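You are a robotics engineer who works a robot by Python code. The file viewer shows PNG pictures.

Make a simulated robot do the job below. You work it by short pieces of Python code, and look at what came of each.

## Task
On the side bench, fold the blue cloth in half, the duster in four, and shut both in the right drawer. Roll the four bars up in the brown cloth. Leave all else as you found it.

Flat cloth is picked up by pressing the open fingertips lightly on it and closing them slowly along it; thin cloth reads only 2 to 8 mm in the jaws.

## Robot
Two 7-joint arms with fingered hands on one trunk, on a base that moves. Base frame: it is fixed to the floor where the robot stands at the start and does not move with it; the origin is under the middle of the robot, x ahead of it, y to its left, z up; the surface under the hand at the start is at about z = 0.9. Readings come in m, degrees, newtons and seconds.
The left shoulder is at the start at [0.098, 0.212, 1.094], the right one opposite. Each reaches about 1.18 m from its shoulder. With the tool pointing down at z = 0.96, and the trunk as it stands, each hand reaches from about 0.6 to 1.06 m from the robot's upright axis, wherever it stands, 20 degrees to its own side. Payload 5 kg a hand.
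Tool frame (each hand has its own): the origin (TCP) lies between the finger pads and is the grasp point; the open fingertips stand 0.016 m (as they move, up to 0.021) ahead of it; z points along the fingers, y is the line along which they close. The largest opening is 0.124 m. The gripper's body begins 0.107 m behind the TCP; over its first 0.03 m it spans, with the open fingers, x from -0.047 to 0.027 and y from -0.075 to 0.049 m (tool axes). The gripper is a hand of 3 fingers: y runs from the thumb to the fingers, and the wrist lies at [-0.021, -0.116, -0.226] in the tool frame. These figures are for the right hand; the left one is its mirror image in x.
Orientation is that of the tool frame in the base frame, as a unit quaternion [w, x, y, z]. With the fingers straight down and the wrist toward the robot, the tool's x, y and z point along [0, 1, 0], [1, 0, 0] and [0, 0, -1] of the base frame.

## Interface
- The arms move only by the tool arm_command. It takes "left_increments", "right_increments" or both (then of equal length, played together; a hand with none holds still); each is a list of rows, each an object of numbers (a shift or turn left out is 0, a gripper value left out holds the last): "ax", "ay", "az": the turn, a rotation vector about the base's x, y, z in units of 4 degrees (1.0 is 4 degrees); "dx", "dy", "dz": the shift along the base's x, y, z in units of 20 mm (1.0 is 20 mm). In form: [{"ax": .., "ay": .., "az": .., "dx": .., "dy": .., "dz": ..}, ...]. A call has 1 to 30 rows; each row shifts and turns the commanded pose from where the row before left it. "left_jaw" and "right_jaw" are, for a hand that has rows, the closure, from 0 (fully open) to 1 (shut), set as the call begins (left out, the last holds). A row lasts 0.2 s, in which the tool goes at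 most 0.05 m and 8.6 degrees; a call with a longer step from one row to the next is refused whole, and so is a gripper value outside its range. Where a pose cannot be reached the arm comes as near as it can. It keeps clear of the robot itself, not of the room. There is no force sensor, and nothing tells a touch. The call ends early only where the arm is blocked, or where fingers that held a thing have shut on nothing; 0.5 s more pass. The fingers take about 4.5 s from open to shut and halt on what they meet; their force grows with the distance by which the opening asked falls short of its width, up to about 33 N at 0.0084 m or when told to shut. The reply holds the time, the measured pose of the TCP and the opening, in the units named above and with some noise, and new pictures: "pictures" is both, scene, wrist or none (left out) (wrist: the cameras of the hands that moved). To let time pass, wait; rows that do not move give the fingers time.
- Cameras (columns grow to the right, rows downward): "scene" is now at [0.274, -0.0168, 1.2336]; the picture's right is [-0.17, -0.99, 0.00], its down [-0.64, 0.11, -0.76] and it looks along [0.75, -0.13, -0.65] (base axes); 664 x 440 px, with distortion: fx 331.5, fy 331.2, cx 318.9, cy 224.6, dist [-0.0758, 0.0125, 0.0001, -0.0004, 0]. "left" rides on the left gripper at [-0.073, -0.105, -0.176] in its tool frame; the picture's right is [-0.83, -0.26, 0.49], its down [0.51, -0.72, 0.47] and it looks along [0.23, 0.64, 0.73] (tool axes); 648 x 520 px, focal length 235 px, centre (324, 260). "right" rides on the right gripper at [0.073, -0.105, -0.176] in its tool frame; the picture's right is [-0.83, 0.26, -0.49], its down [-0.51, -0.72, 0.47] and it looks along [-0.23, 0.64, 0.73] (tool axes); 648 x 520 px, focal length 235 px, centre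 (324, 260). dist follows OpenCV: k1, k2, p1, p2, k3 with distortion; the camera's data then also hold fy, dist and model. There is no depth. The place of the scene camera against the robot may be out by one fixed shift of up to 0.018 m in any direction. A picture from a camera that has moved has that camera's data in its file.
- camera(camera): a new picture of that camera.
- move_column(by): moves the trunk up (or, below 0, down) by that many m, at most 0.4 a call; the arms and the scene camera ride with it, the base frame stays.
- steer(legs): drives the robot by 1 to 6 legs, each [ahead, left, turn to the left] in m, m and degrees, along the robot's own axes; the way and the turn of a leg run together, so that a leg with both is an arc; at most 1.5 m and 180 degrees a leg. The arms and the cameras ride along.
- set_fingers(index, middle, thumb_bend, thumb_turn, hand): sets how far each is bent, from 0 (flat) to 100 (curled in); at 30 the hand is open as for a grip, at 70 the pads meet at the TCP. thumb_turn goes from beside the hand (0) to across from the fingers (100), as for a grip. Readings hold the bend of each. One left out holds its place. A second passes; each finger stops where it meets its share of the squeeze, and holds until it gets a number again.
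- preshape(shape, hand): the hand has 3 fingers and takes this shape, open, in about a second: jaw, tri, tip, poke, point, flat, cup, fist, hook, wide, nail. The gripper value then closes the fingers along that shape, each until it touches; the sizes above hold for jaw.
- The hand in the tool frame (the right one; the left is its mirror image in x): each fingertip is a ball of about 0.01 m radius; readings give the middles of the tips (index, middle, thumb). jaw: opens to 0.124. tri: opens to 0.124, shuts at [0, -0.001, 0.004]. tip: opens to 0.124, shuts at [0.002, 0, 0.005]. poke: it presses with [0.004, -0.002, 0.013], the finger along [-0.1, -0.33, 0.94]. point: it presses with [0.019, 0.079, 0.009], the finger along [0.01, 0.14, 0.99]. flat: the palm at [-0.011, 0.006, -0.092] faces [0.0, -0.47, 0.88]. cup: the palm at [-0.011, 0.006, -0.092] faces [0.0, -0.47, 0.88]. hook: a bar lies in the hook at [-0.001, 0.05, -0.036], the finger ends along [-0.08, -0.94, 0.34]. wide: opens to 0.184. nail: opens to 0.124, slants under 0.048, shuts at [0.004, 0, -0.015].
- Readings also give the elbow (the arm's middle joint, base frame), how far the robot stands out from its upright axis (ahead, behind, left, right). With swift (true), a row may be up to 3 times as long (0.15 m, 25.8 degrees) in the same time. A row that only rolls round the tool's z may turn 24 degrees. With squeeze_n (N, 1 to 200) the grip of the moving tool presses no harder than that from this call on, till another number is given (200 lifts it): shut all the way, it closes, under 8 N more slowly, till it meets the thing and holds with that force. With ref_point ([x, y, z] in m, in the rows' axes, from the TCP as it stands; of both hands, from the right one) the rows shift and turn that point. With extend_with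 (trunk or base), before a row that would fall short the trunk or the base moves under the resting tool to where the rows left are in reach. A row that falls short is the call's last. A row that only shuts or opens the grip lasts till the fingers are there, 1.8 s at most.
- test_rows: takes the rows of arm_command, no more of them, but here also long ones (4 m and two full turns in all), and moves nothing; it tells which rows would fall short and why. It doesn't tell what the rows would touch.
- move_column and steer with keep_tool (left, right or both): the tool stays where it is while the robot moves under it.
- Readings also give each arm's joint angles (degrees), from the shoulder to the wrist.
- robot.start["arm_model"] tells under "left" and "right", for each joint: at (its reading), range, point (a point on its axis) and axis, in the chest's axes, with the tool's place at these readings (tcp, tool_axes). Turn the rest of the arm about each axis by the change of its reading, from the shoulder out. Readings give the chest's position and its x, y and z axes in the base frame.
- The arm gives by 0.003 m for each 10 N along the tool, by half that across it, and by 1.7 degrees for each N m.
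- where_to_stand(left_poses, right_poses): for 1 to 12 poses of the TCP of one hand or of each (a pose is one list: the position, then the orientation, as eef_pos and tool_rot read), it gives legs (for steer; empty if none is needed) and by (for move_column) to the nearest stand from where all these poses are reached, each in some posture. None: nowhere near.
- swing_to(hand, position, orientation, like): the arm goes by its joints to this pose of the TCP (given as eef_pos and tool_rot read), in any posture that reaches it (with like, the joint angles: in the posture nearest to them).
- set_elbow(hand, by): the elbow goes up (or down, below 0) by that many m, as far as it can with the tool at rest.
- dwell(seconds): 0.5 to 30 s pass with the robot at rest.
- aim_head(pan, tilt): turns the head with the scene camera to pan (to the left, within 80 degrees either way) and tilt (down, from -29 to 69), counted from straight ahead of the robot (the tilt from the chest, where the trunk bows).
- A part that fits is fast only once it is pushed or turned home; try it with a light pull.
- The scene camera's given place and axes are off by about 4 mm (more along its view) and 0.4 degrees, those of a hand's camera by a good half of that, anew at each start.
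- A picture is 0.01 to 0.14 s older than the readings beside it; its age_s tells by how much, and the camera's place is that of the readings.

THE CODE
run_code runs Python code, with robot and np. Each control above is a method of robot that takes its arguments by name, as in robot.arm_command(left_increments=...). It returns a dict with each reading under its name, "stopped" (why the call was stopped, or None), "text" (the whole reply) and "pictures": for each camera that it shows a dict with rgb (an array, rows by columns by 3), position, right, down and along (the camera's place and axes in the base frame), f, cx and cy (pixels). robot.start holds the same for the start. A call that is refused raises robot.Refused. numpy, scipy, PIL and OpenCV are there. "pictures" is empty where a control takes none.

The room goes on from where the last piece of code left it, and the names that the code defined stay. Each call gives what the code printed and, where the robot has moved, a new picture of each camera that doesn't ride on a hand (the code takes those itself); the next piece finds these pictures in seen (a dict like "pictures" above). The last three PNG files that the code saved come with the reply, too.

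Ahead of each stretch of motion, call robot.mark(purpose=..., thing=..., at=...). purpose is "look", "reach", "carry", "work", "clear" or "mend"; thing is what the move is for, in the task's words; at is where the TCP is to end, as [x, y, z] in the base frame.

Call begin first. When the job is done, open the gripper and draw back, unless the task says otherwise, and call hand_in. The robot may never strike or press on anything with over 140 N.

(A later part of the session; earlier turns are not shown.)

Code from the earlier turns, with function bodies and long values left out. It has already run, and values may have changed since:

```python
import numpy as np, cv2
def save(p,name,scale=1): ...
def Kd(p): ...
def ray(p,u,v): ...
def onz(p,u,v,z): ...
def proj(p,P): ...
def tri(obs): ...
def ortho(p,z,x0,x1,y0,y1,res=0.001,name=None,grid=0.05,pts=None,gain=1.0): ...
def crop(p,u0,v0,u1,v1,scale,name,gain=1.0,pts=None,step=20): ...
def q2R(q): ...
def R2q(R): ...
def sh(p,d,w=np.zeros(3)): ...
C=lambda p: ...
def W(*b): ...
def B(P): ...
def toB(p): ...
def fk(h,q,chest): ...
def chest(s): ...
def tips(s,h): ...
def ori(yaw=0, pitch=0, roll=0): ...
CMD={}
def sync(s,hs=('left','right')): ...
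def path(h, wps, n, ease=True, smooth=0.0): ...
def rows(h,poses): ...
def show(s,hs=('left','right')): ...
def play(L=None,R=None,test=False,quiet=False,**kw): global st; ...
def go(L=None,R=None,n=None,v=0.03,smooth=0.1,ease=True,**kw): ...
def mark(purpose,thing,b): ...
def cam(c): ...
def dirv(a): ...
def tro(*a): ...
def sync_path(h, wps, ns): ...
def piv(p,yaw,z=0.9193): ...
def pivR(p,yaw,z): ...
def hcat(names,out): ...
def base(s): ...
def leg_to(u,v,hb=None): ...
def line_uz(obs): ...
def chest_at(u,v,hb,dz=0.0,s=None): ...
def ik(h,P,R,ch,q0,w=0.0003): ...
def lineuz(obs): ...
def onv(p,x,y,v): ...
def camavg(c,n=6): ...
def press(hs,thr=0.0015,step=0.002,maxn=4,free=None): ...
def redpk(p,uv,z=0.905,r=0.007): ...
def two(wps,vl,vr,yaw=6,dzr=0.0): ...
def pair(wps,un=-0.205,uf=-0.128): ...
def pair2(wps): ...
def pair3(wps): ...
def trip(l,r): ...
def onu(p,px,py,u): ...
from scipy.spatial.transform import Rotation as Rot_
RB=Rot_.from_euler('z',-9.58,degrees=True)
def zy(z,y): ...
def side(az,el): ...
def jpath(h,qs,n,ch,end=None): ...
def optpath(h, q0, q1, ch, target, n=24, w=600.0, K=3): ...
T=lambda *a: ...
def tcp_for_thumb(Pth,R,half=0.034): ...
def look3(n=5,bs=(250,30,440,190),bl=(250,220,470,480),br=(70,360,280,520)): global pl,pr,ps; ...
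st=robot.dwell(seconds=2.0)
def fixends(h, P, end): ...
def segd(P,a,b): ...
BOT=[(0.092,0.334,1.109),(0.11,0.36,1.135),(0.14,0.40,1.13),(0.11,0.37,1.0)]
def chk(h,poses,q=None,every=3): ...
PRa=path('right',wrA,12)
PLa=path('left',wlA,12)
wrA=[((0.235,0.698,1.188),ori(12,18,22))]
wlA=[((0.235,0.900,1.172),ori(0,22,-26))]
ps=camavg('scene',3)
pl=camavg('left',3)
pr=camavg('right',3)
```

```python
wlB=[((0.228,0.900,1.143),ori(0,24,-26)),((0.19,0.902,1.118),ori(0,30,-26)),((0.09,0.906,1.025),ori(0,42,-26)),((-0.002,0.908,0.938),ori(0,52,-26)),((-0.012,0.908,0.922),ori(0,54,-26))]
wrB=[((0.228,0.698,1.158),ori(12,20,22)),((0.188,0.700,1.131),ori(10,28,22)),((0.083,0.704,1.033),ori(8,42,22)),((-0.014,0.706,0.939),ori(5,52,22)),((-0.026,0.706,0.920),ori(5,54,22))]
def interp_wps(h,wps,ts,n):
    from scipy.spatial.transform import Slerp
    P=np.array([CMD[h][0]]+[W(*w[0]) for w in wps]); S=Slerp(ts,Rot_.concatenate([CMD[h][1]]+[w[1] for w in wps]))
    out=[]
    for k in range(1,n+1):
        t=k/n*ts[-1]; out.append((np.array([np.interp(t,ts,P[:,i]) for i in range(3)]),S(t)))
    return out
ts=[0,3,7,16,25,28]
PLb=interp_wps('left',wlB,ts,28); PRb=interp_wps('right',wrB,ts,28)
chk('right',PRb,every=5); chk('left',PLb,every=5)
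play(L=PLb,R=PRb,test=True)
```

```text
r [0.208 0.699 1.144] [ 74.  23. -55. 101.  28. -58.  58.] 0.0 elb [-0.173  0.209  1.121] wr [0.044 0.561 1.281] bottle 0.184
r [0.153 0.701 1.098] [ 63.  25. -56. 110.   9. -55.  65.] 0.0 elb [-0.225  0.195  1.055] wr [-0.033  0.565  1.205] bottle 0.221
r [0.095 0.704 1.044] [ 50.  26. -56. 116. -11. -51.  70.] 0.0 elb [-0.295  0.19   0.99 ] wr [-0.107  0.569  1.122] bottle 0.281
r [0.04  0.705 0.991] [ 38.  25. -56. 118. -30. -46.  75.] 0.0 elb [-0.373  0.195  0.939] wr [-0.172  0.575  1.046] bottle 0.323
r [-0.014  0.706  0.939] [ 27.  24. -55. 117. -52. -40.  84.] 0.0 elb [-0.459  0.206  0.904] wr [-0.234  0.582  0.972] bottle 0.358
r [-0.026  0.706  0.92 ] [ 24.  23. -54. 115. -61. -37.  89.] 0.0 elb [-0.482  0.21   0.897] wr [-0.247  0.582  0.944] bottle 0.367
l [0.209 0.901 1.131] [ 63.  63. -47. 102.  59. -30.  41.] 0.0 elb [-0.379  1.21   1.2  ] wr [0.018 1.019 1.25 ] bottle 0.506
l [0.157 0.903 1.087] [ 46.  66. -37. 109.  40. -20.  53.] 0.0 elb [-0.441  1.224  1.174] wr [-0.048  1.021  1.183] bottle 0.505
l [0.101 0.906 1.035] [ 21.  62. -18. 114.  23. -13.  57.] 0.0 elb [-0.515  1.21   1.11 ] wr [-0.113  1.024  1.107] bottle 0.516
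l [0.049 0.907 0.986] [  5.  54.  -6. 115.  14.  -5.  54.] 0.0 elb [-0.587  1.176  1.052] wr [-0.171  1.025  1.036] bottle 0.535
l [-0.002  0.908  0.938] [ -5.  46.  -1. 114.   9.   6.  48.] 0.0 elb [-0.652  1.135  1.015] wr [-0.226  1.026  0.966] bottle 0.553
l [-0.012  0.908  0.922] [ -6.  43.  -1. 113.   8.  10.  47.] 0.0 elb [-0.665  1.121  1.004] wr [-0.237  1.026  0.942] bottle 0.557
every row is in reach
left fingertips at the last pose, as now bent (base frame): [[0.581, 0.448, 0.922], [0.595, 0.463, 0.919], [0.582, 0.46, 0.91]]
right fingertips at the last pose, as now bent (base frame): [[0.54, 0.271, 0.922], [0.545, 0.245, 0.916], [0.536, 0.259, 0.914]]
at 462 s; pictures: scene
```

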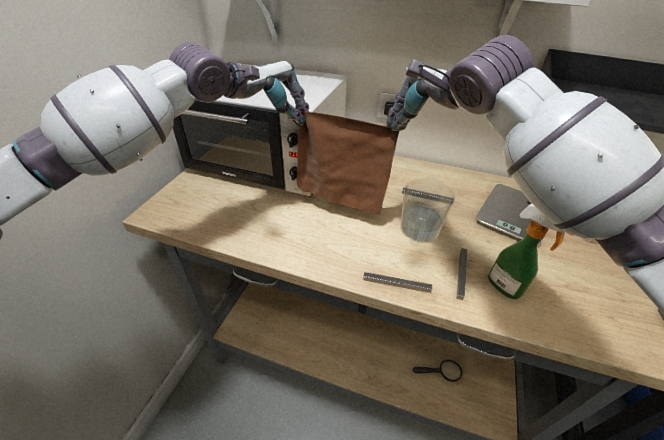

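```python
wlB=[((0.228,0.900,1.143),ori(0,24,-26)),((0.19,0.902,1.118),ori(0,27,-26)),((0.09,0.906,1.025),ori(0,33,-26)),((-0.002,0.908,0.940),ori(0,38,-26)),((-0.012,0.908,0.924),ori(0,38,-26))]
wrB=[((0.228,0.698,1.158),ori(12,20,22)),((0.188,0.700,1.131),ori(10,26,22)),((0.083,0.704,1.033),ori(8,36,22)),((-0.014,0.706,0.939),ori(5,45,22)),((-0.026,0.706,0.920),ori(5,46,22))]
PLb=interp_wps('left',wlB,ts,28); PRb=interp_wps('right',wrB,ts,28)
mark('carry','brown cloth',wrB[-1][0])
play(L=PLb[:16],R=PRb[:16])
ps=camavg('scene',3); pl=camavg('left',3); pr=camavg('right',3)
crop(ps,220,110,420,290,5,'a.png',1.6,step=20); save(pl,'b.png',1.5); save(pr,'c.png',1.5)
```

```text
left B [0.09  0.904 1.025] err [-0.271 -1.554  0.4  ] deg 0.2 w 0.0 q [27.7, 68.7, -27.0, 115.3, 24.2, -17.4, 65.5] elb [-0.5    1.234  1.162]
right B [0.083 0.702 1.034] err [ 0.354 -1.531  0.8  ] deg 0.2 w 0.0 q [52.5, 26.9, -57.9, 117.4, -6.7, -54.6, 70.8] elb [-0.286  0.182  1.   ]
at 466 s; pictures: scene, a.png, b.png, c.png
```

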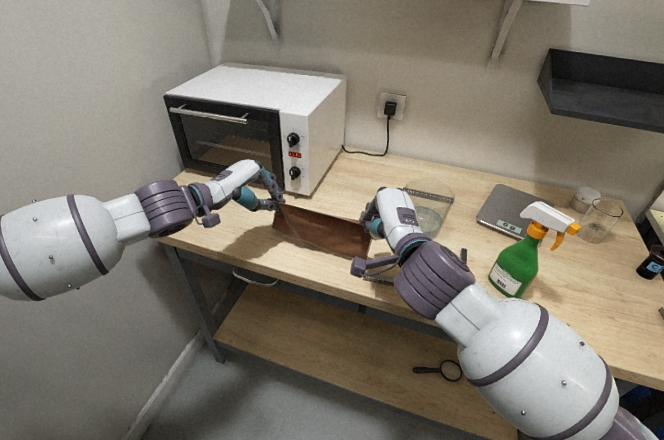

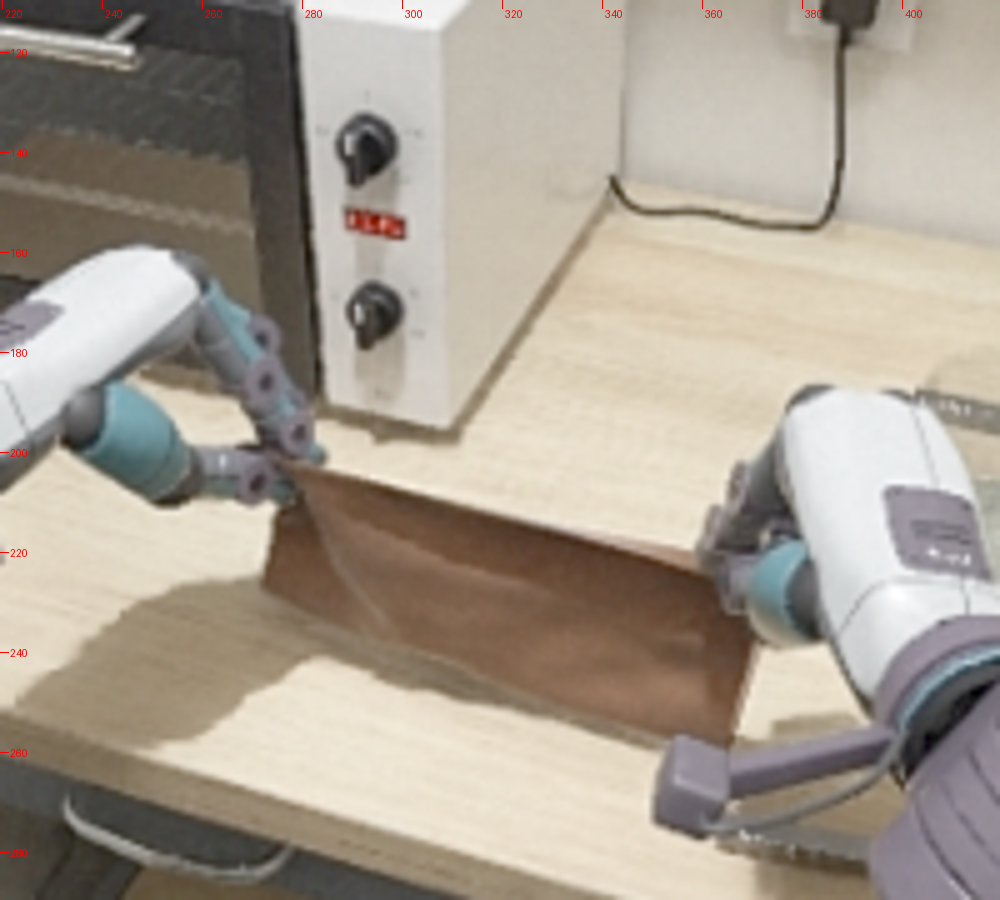

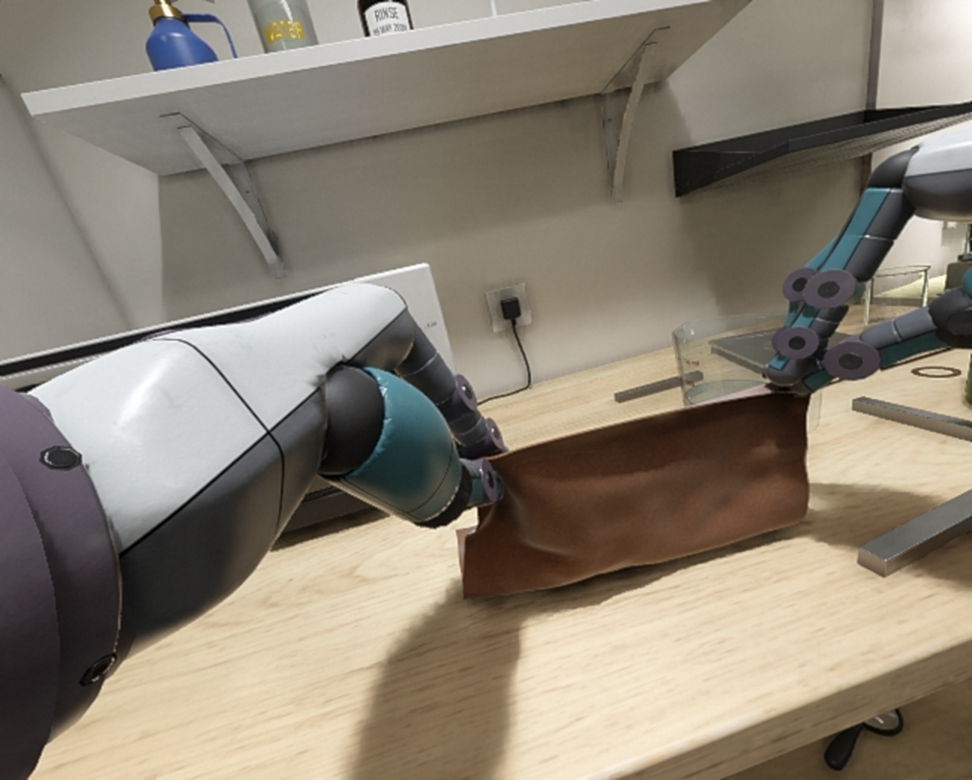

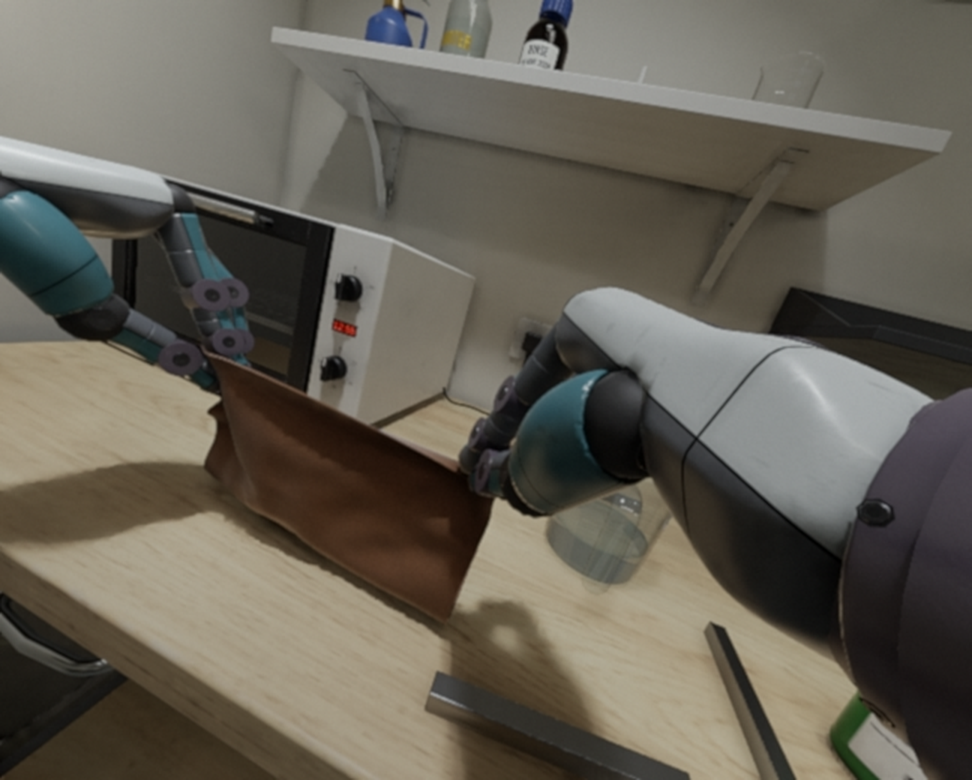

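```python
play(L=PLb[16:],R=PRb[16:])
ps=camavg('scene',4); pl=camavg('left',3); pr=camavg('right',3)
ortho(ps,0.902,-0.08,0.32,0.6,1.02,0.0005,'a.png',gain=1.4); save(pl,'b.png',1.5); save(pr,'c.png',1.5)
```

```text
left B [-0.012  0.907  0.925] err [ 0.356 -1.394  1.2  ] deg 0.3 w 0.0 q [-4.0, 56.1, -4.8, 118.4, 6.6, -7.4, 63.8] elb [-0.627  1.188  1.074]
right B [-0.025  0.705  0.92 ] err [ 0.5   -0.911  0.4  ] deg 0.2 w 0.0 q [30.3, 26.1, -59.4, 118.7, -44.4, -46.2, 83.4] elb [-0.436  0.188  0.916]
at 469 s; pictures: scene, a.png, b.png, c.png
```

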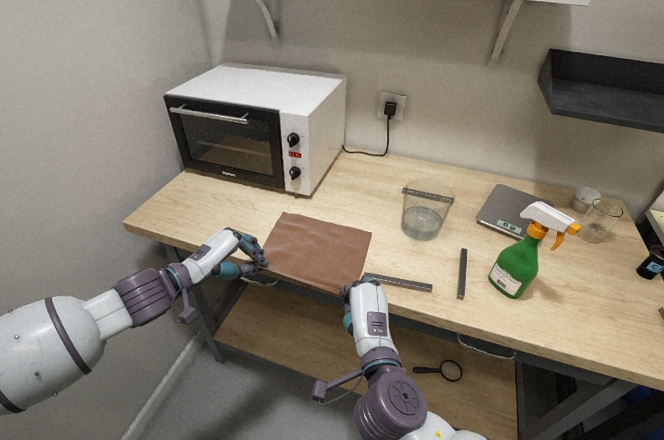

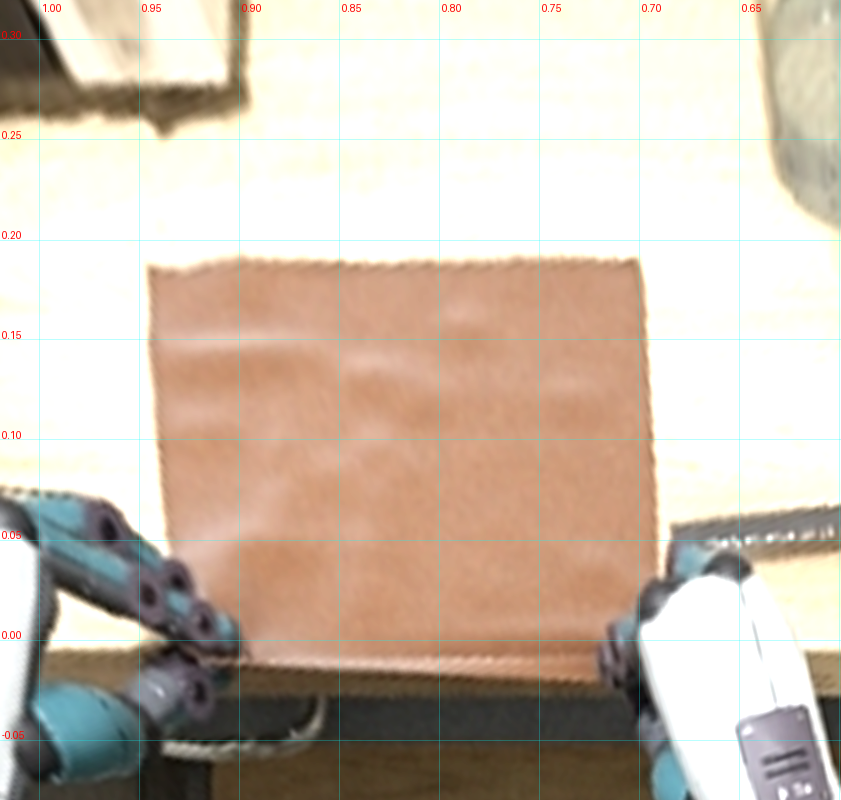

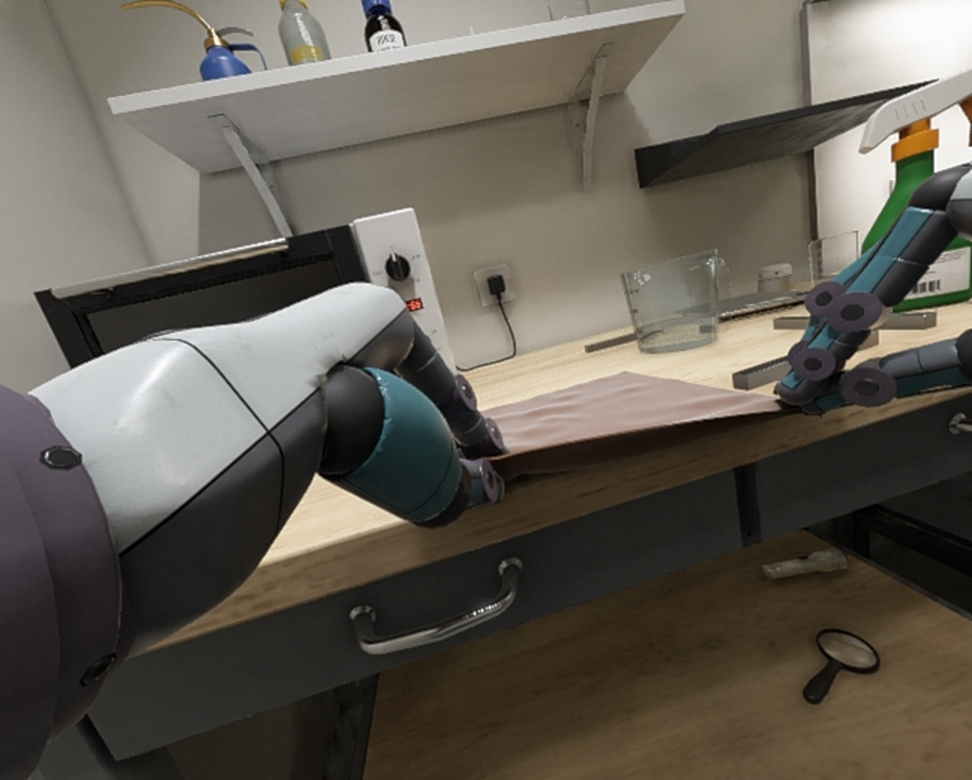

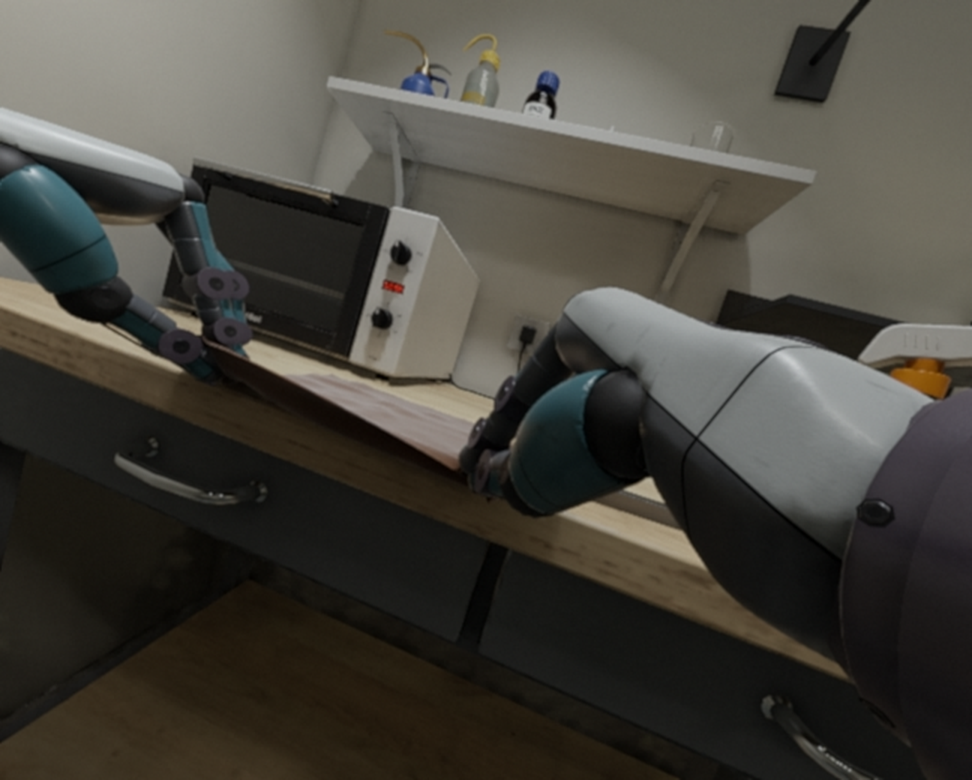

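```python
ps=camavg('scene',8); pr=camavg('right',4); pl=camavg('left',4)
ortho(ps,0.90,-0.05,0.5,0.2,0.75,0.0006,'a.png',gain=1.1)
crop(ps,440,185,600,320,6,'b.png',1.2,step=10)
crop(pl,470,120,648,290,5.5,'c.png',1.4,step=10)
print(ps['position'],pl['position'])
```

```text
[-0.429  0.615  1.481] [-0.212  0.917  1.011]
at 469 s; pictures: a.png, b.png, c.png
```

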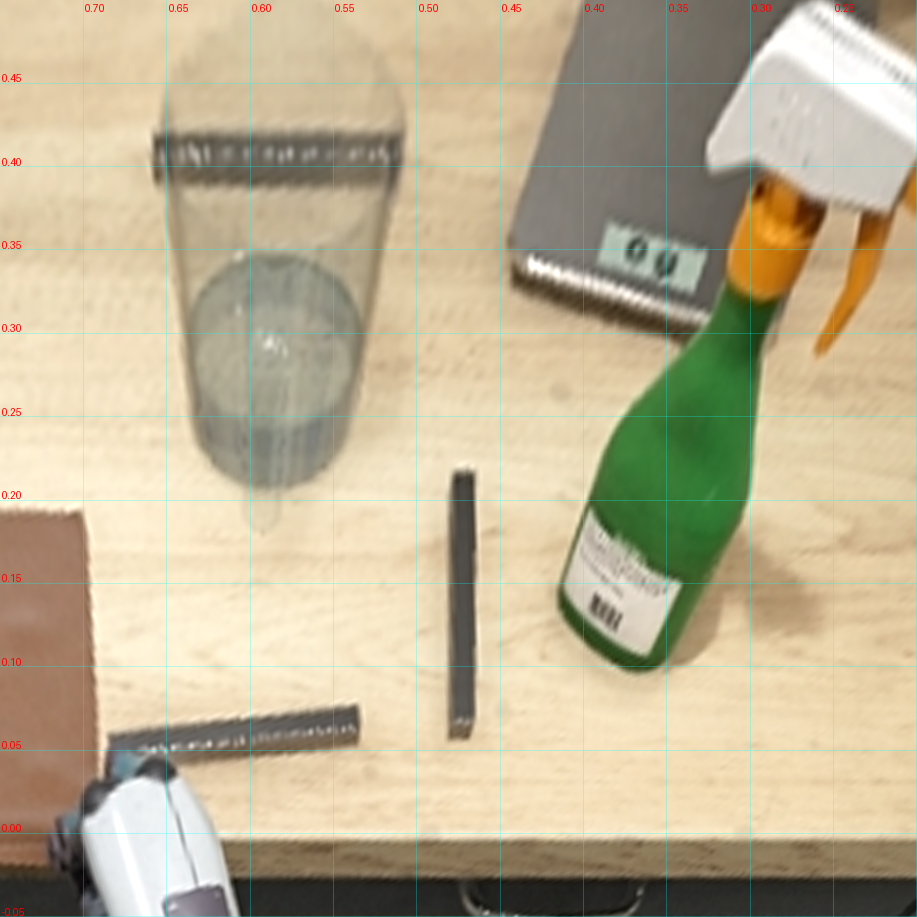

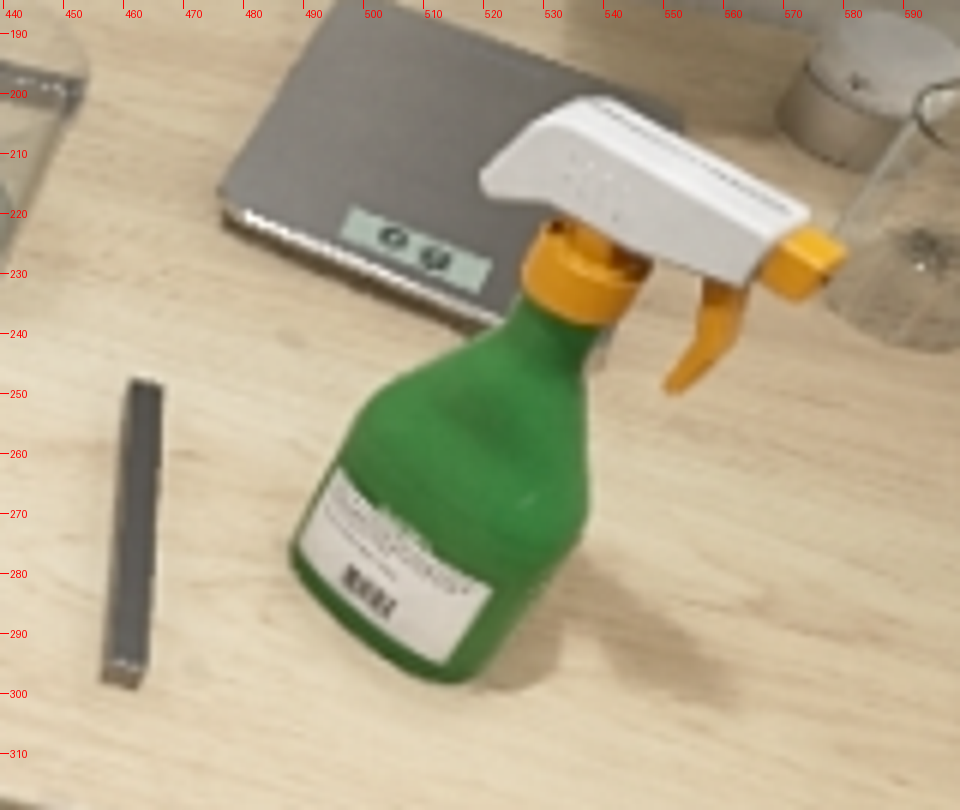

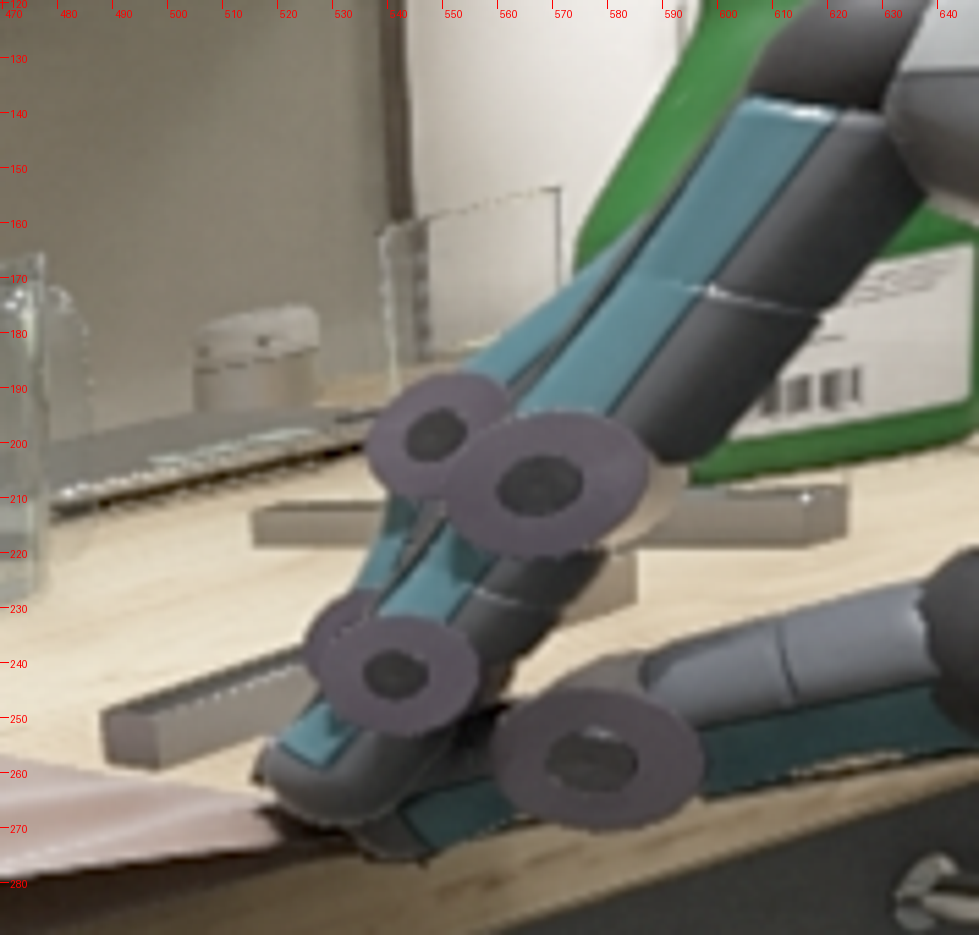

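```python
print('jug handle',T((ps,417.5,246.5),(pl,478,222)))
b2n=onz(ps,460,294.5,0.912); b2f=onz(ps,463.8,248,0.912); print(b2n,b2f,(b2n+b2f)/2,np.linalg.norm(b2n-b2f))
Rb2=ori(90,0,-46)
print((RB.inv()*Rb2).as_matrix())
wr=[((-0.05,0.685,0.95),ori(8,42,20)),((-0.02,0.60,1.01),ori(40,22,-8)),((0.105,0.478,0.955),Rb2)]
PRa=path('right',wr,24)
chk('right',PRa,every=4); play(R=PRa,test=True)
```

```text
jug handle (array([0.165, 0.586, 0.924]), [0.0059, 0.0059])
[0.059 0.477 0.912] [0.204 0.475 0.912] [0.132 0.476 0.912] 0.14527221873291168
[[-0.695 -0.     0.719]
 [-0.     1.     0.   ]
 [-0.719 -0.    -0.695]]
r [-0.047  0.676  0.956] [ 36.  32. -61. 128. -28. -53.  73.] 0.0 elb [-0.403  0.141  0.951] wr [-0.249  0.547  1.041] bottle 0.344
r [-0.031  0.632  0.987] [ 52.  40. -65. 132.  -2. -59.  57.] 0.0 elb [-0.326  0.086  1.037] wr [-0.207  0.505  1.121] bottle 0.295
r [-0.003  0.583  1.002] [ 65.  47. -70. 130.  18. -56.  38.] 0.0 elb [-0.288  0.047  1.122] wr [-0.156  0.467  1.169] bottle 0.240
r [0.042 0.539 0.983] [ 73.  52. -78. 124.  25. -42.  16.] 0.0 elb [-0.288  0.018  1.172] wr [-0.108  0.423  1.152] bottle 0.177
r [0.08  0.503 0.966] [ 82.  54. -88. 118.  32. -31.  -5.] 0.0 elb [-0.281  0.005  1.216] wr [-0.069  0.386  1.137] bottle 0.124
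r [0.105 0.478 0.955] [ 89.  54. -97. 113.  39. -24. -19.] 0.0 elb [-0.272  0.003  1.249] wr [-0.042  0.362  1.127] bottle 0.088
every row is in reach
right fingertips at the last pose, as now bent (base frame): [[0.625, 0.018, 0.945], [0.643, 0.014, 0.966], [0.631, 0.008, 0.955]]
at 469 s; pictures: scene
```

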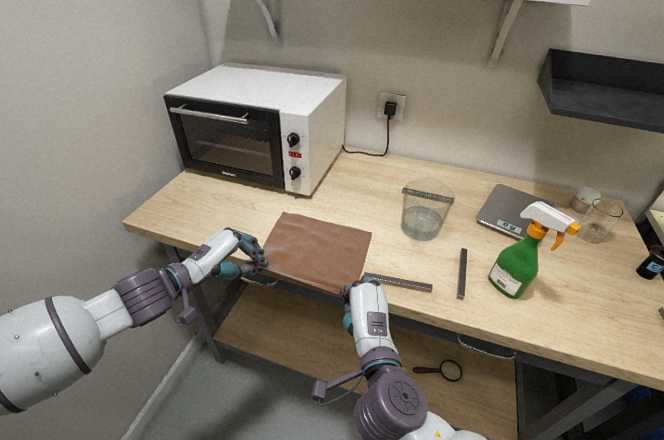

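```python
mark('clear','brown cloth',(-0.025,0.705,0.92))
st=robot.preshape(shape='tip',hand='right')
mark('reach','bar',wr[-1][0])
play(R=PRa,right_jaw=0.75)
print([B(t) for t in tips(st,'right')], st['right_shape'])
ps=camavg('scene',4); pr=camavg('right',4); pl=camavg('left',3)
save(pr,'a.png',1.5); crop(ps,380,160,620,380,4,'b.png',1.2,step=20); save(pl,'c.png',1.5)
```

```text
right B [0.106 0.476 0.956] err [ 1.193 -1.583  1.3  ] deg 0.2 w 0.0307 q [88.2, 54.6, -95.8, 113.3, 39.3, -24.0, -20.3] elb [-0.274  0.002  1.245]
[array([0.109, 0.501, 0.952]), array([0.074, 0.473, 1.004]), array([0.109, 0.451, 0.953])] tip
at 475 s; pictures: scene, a.png, b.png, c.png
```

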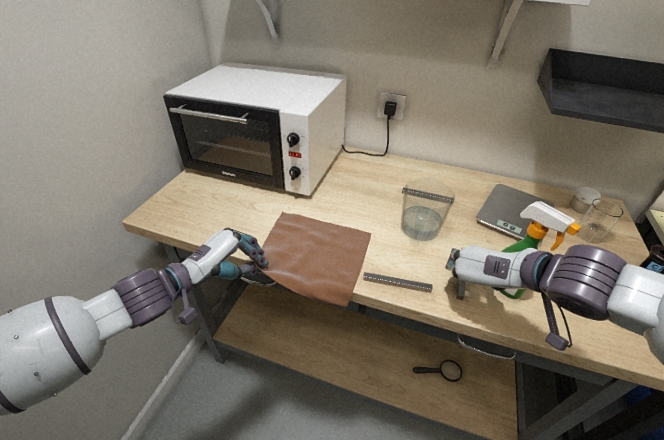

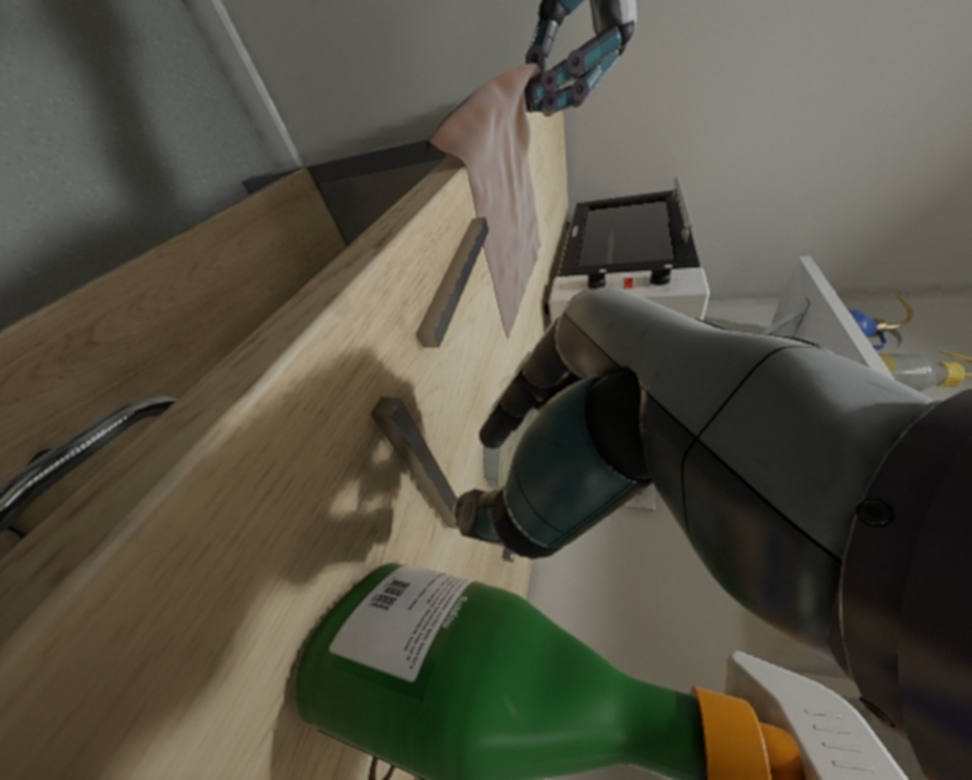

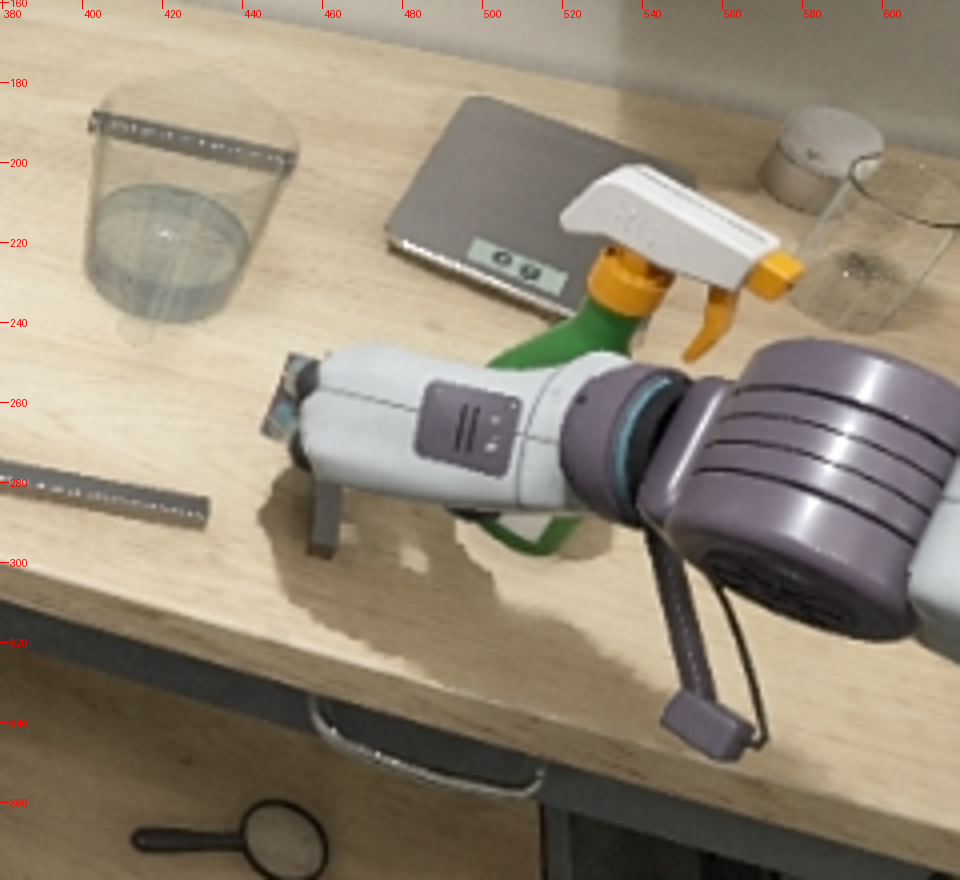

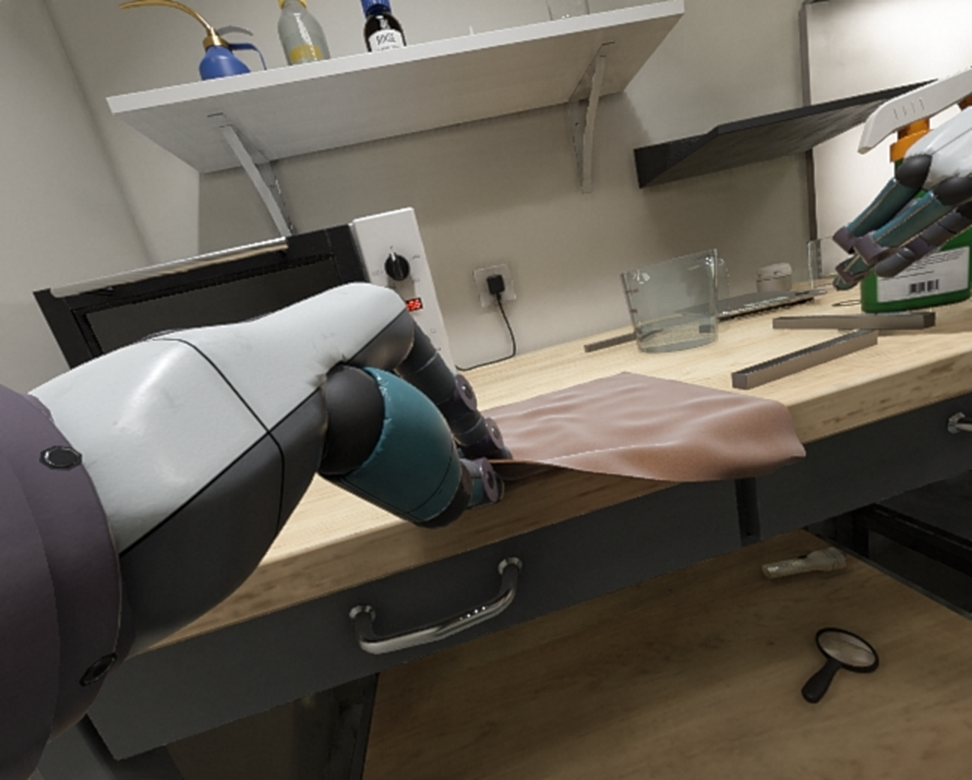

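```python
pr=camavg('right',8)
crop(pr,230,130,350,370,4.5,'a.png',2.0,step=10,pts=None)
print([ (B(t),proj(pr,B(t))) for t in tips(st,'right')])
for P in [(0.058,0.47,0.912),(0.058,0.482,0.912),(0.058,0.47,0.9),(0.058,0.482,0.9),(0.207,0.47,0.912),(0.207,0.482,0.912),(0.207,0.47,0.9)]: print(P,proj(pr,np.array(P)))
crop(pr,235,250,320,360,9,'b.png',2.4,step=5)
```

```text
[(array([0.109, 0.501, 0.952]), array([328.247, 288.602])), (array([0.074, 0.473, 1.004]), array([376.778, 297.325])), (array([0.109, 0.451, 0.953]), array([314.682, 337.039]))]
(0.058, 0.47, 0.912) [258.485 277.952]
(0.058, 0.482, 0.912) [264.718 266.909]
(0.058, 0.47, 0.9) [246.162 277.067]
(0.058, 0.482, 0.9) [252.74  266.281]
(0.207, 0.47, 0.912) [308.182 354.32 ]
(0.207, 0.482, 0.912) [311.011 345.098]
(0.207, 0.47, 0.9) [299.444 352.695]
at 475 s; pictures: a.png, b.png
```

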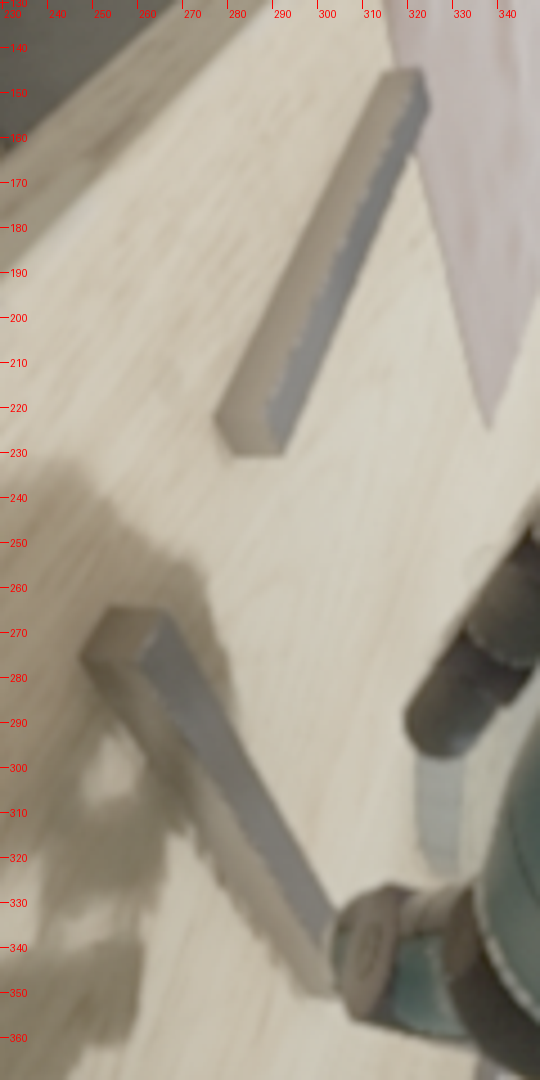

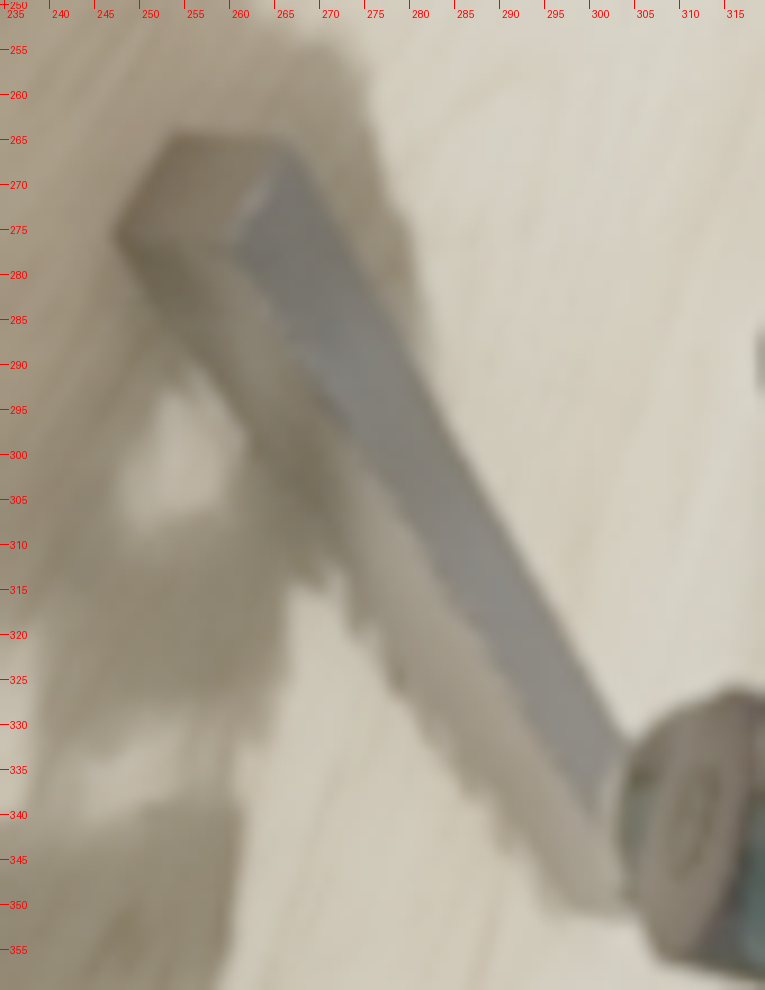

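```python
mark('reach','bar',(0.131,0.478,0.915))
go(R=[((0.130,0.4785,0.922),Rb2),((0.130,0.4785,0.916),Rb2)],n=7)
press(['right'],free={'right':0.001},thr=0.001,step=0.0015,maxn=3)
print([B(t) for t in tips(st,'right')])
pr=camavg('right',4); pl=camavg('left',4)
crop(pr,220,200,400,400,5,'a.png',2.0,step=10); crop(pl,500,130,648,260,6.5,'b.png',1.4,step=10)
```

```text
right B [0.131 0.478 0.917] err [ 0.637 -0.898  0.6  ] deg 0.3 w 0.0307 q [85.8, 51.6, -96.4, 107.1, 38.7, -20.4, -21.5] elb [-0.261  0.019  1.227]
right B [0.131 0.477 0.916] err [ 0.572 -1.112  1.1  ] deg 0.3 w 0.0307 q [85.7, 51.6, -96.3, 107.0, 38.6, -20.4, -21.5] elb [-0.261  0.019  1.226]
right B [0.131 0.477 0.914] err [ 0.884 -1.161  1.3  ] deg 0.3 w 0.0307 q [85.5, 51.6, -96.3, 106.9, 38.5, -20.3, -21.4] elb [-0.261  0.019  1.225]
right B [0.131 0.478 0.913] err [ 0.736 -0.882  1.5  ] deg 0.3 w 0.0307 q [85.4, 51.5, -96.2, 106.8, 38.3, -20.2, -21.4] elb [-0.261  0.019  1.224]
[array([0.133, 0.503, 0.909]), array([0.099, 0.474, 0.961]), array([0.133, 0.452, 0.91 ])]
at 478 s; pictures: scene, a.png, b.png
```

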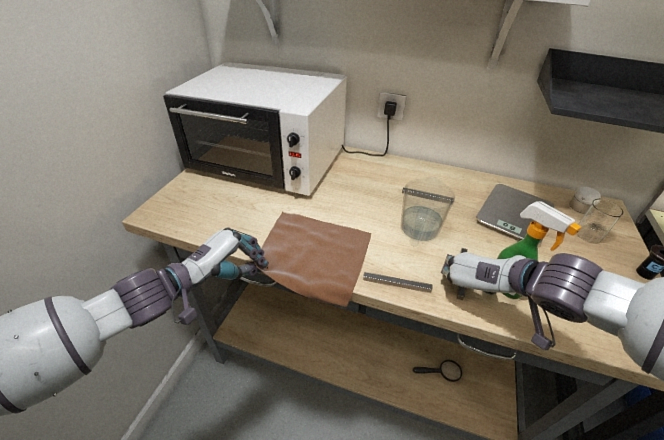

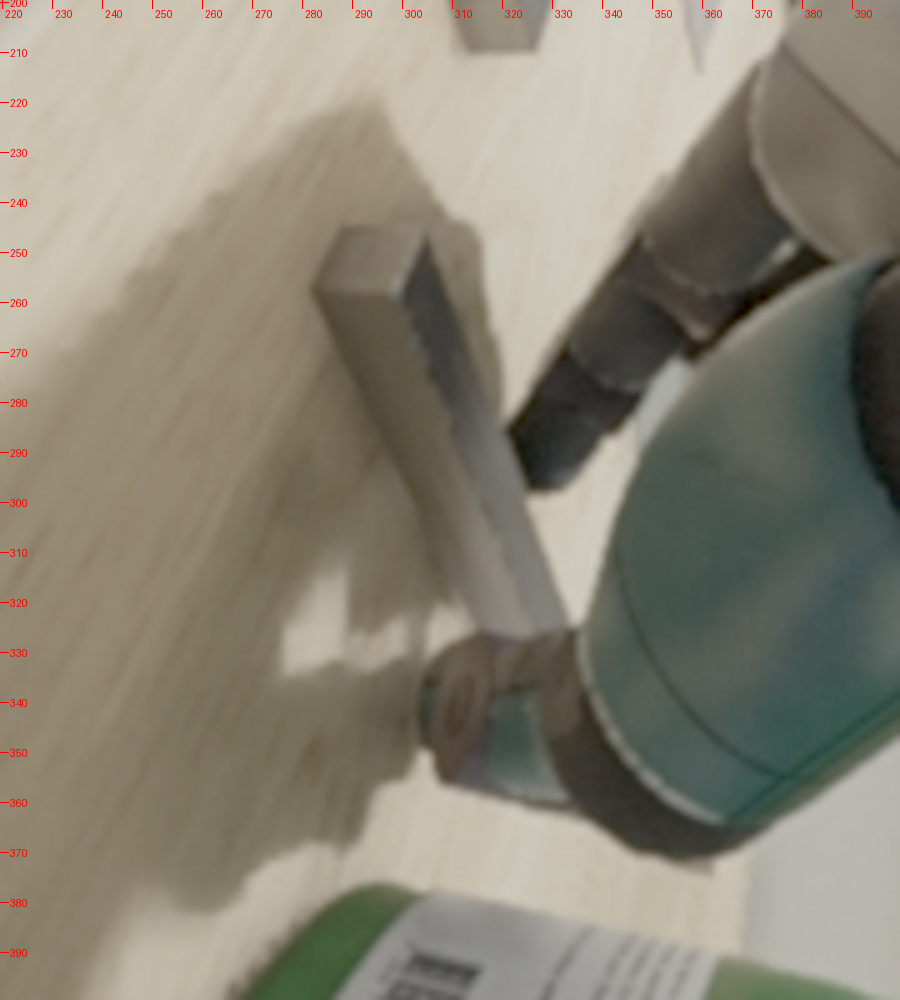

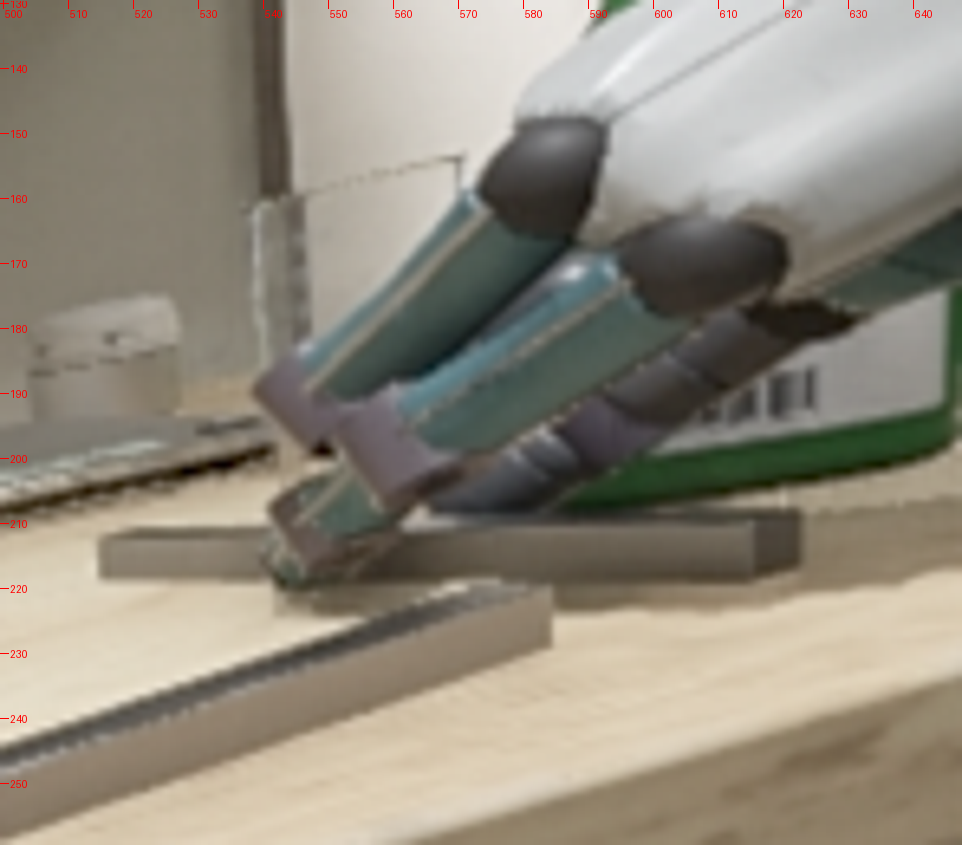

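```python
press(['right'],free={'right':0.0013},thr=0.001,step=0.002,maxn=2)
mark('work','bar',B(CMD['right'][0]))
play(R=[CMD['right']]*5,right_jaw=1.0,squeeze_n=18)
print([B(t) for t in tips(st,'right')])
pr=camavg('right',4); pl=camavg('left',4)
crop(pr,220,200,400,400,5,'a.png',2.0,step=10); crop(pl,500,130,648,260,6.5,'b.png',1.4,step=10)
```

```text
right B [0.131 0.477 0.912] err [ 0.769 -1.079  2.6  ] deg 0.4 w 0.0307 q [85.2, 51.5, -96.2, 106.7, 38.2, -20.1, -21.4] elb [-0.261  0.02   1.224]
right B [0.13  0.479 0.913] err [0.388 0.581 3.9  ] deg 0.2 w 0.005 q [85.5, 51.4, -96.3, 106.8, 38.4, -20.1, -21.6] elb [-0.26   0.02   1.225]
[array([0.134, 0.494, 0.908]), array([0.089, 0.475, 0.971]), array([0.132, 0.467, 0.911])]
at 481 s; pictures: scene, a.png, b.png
```

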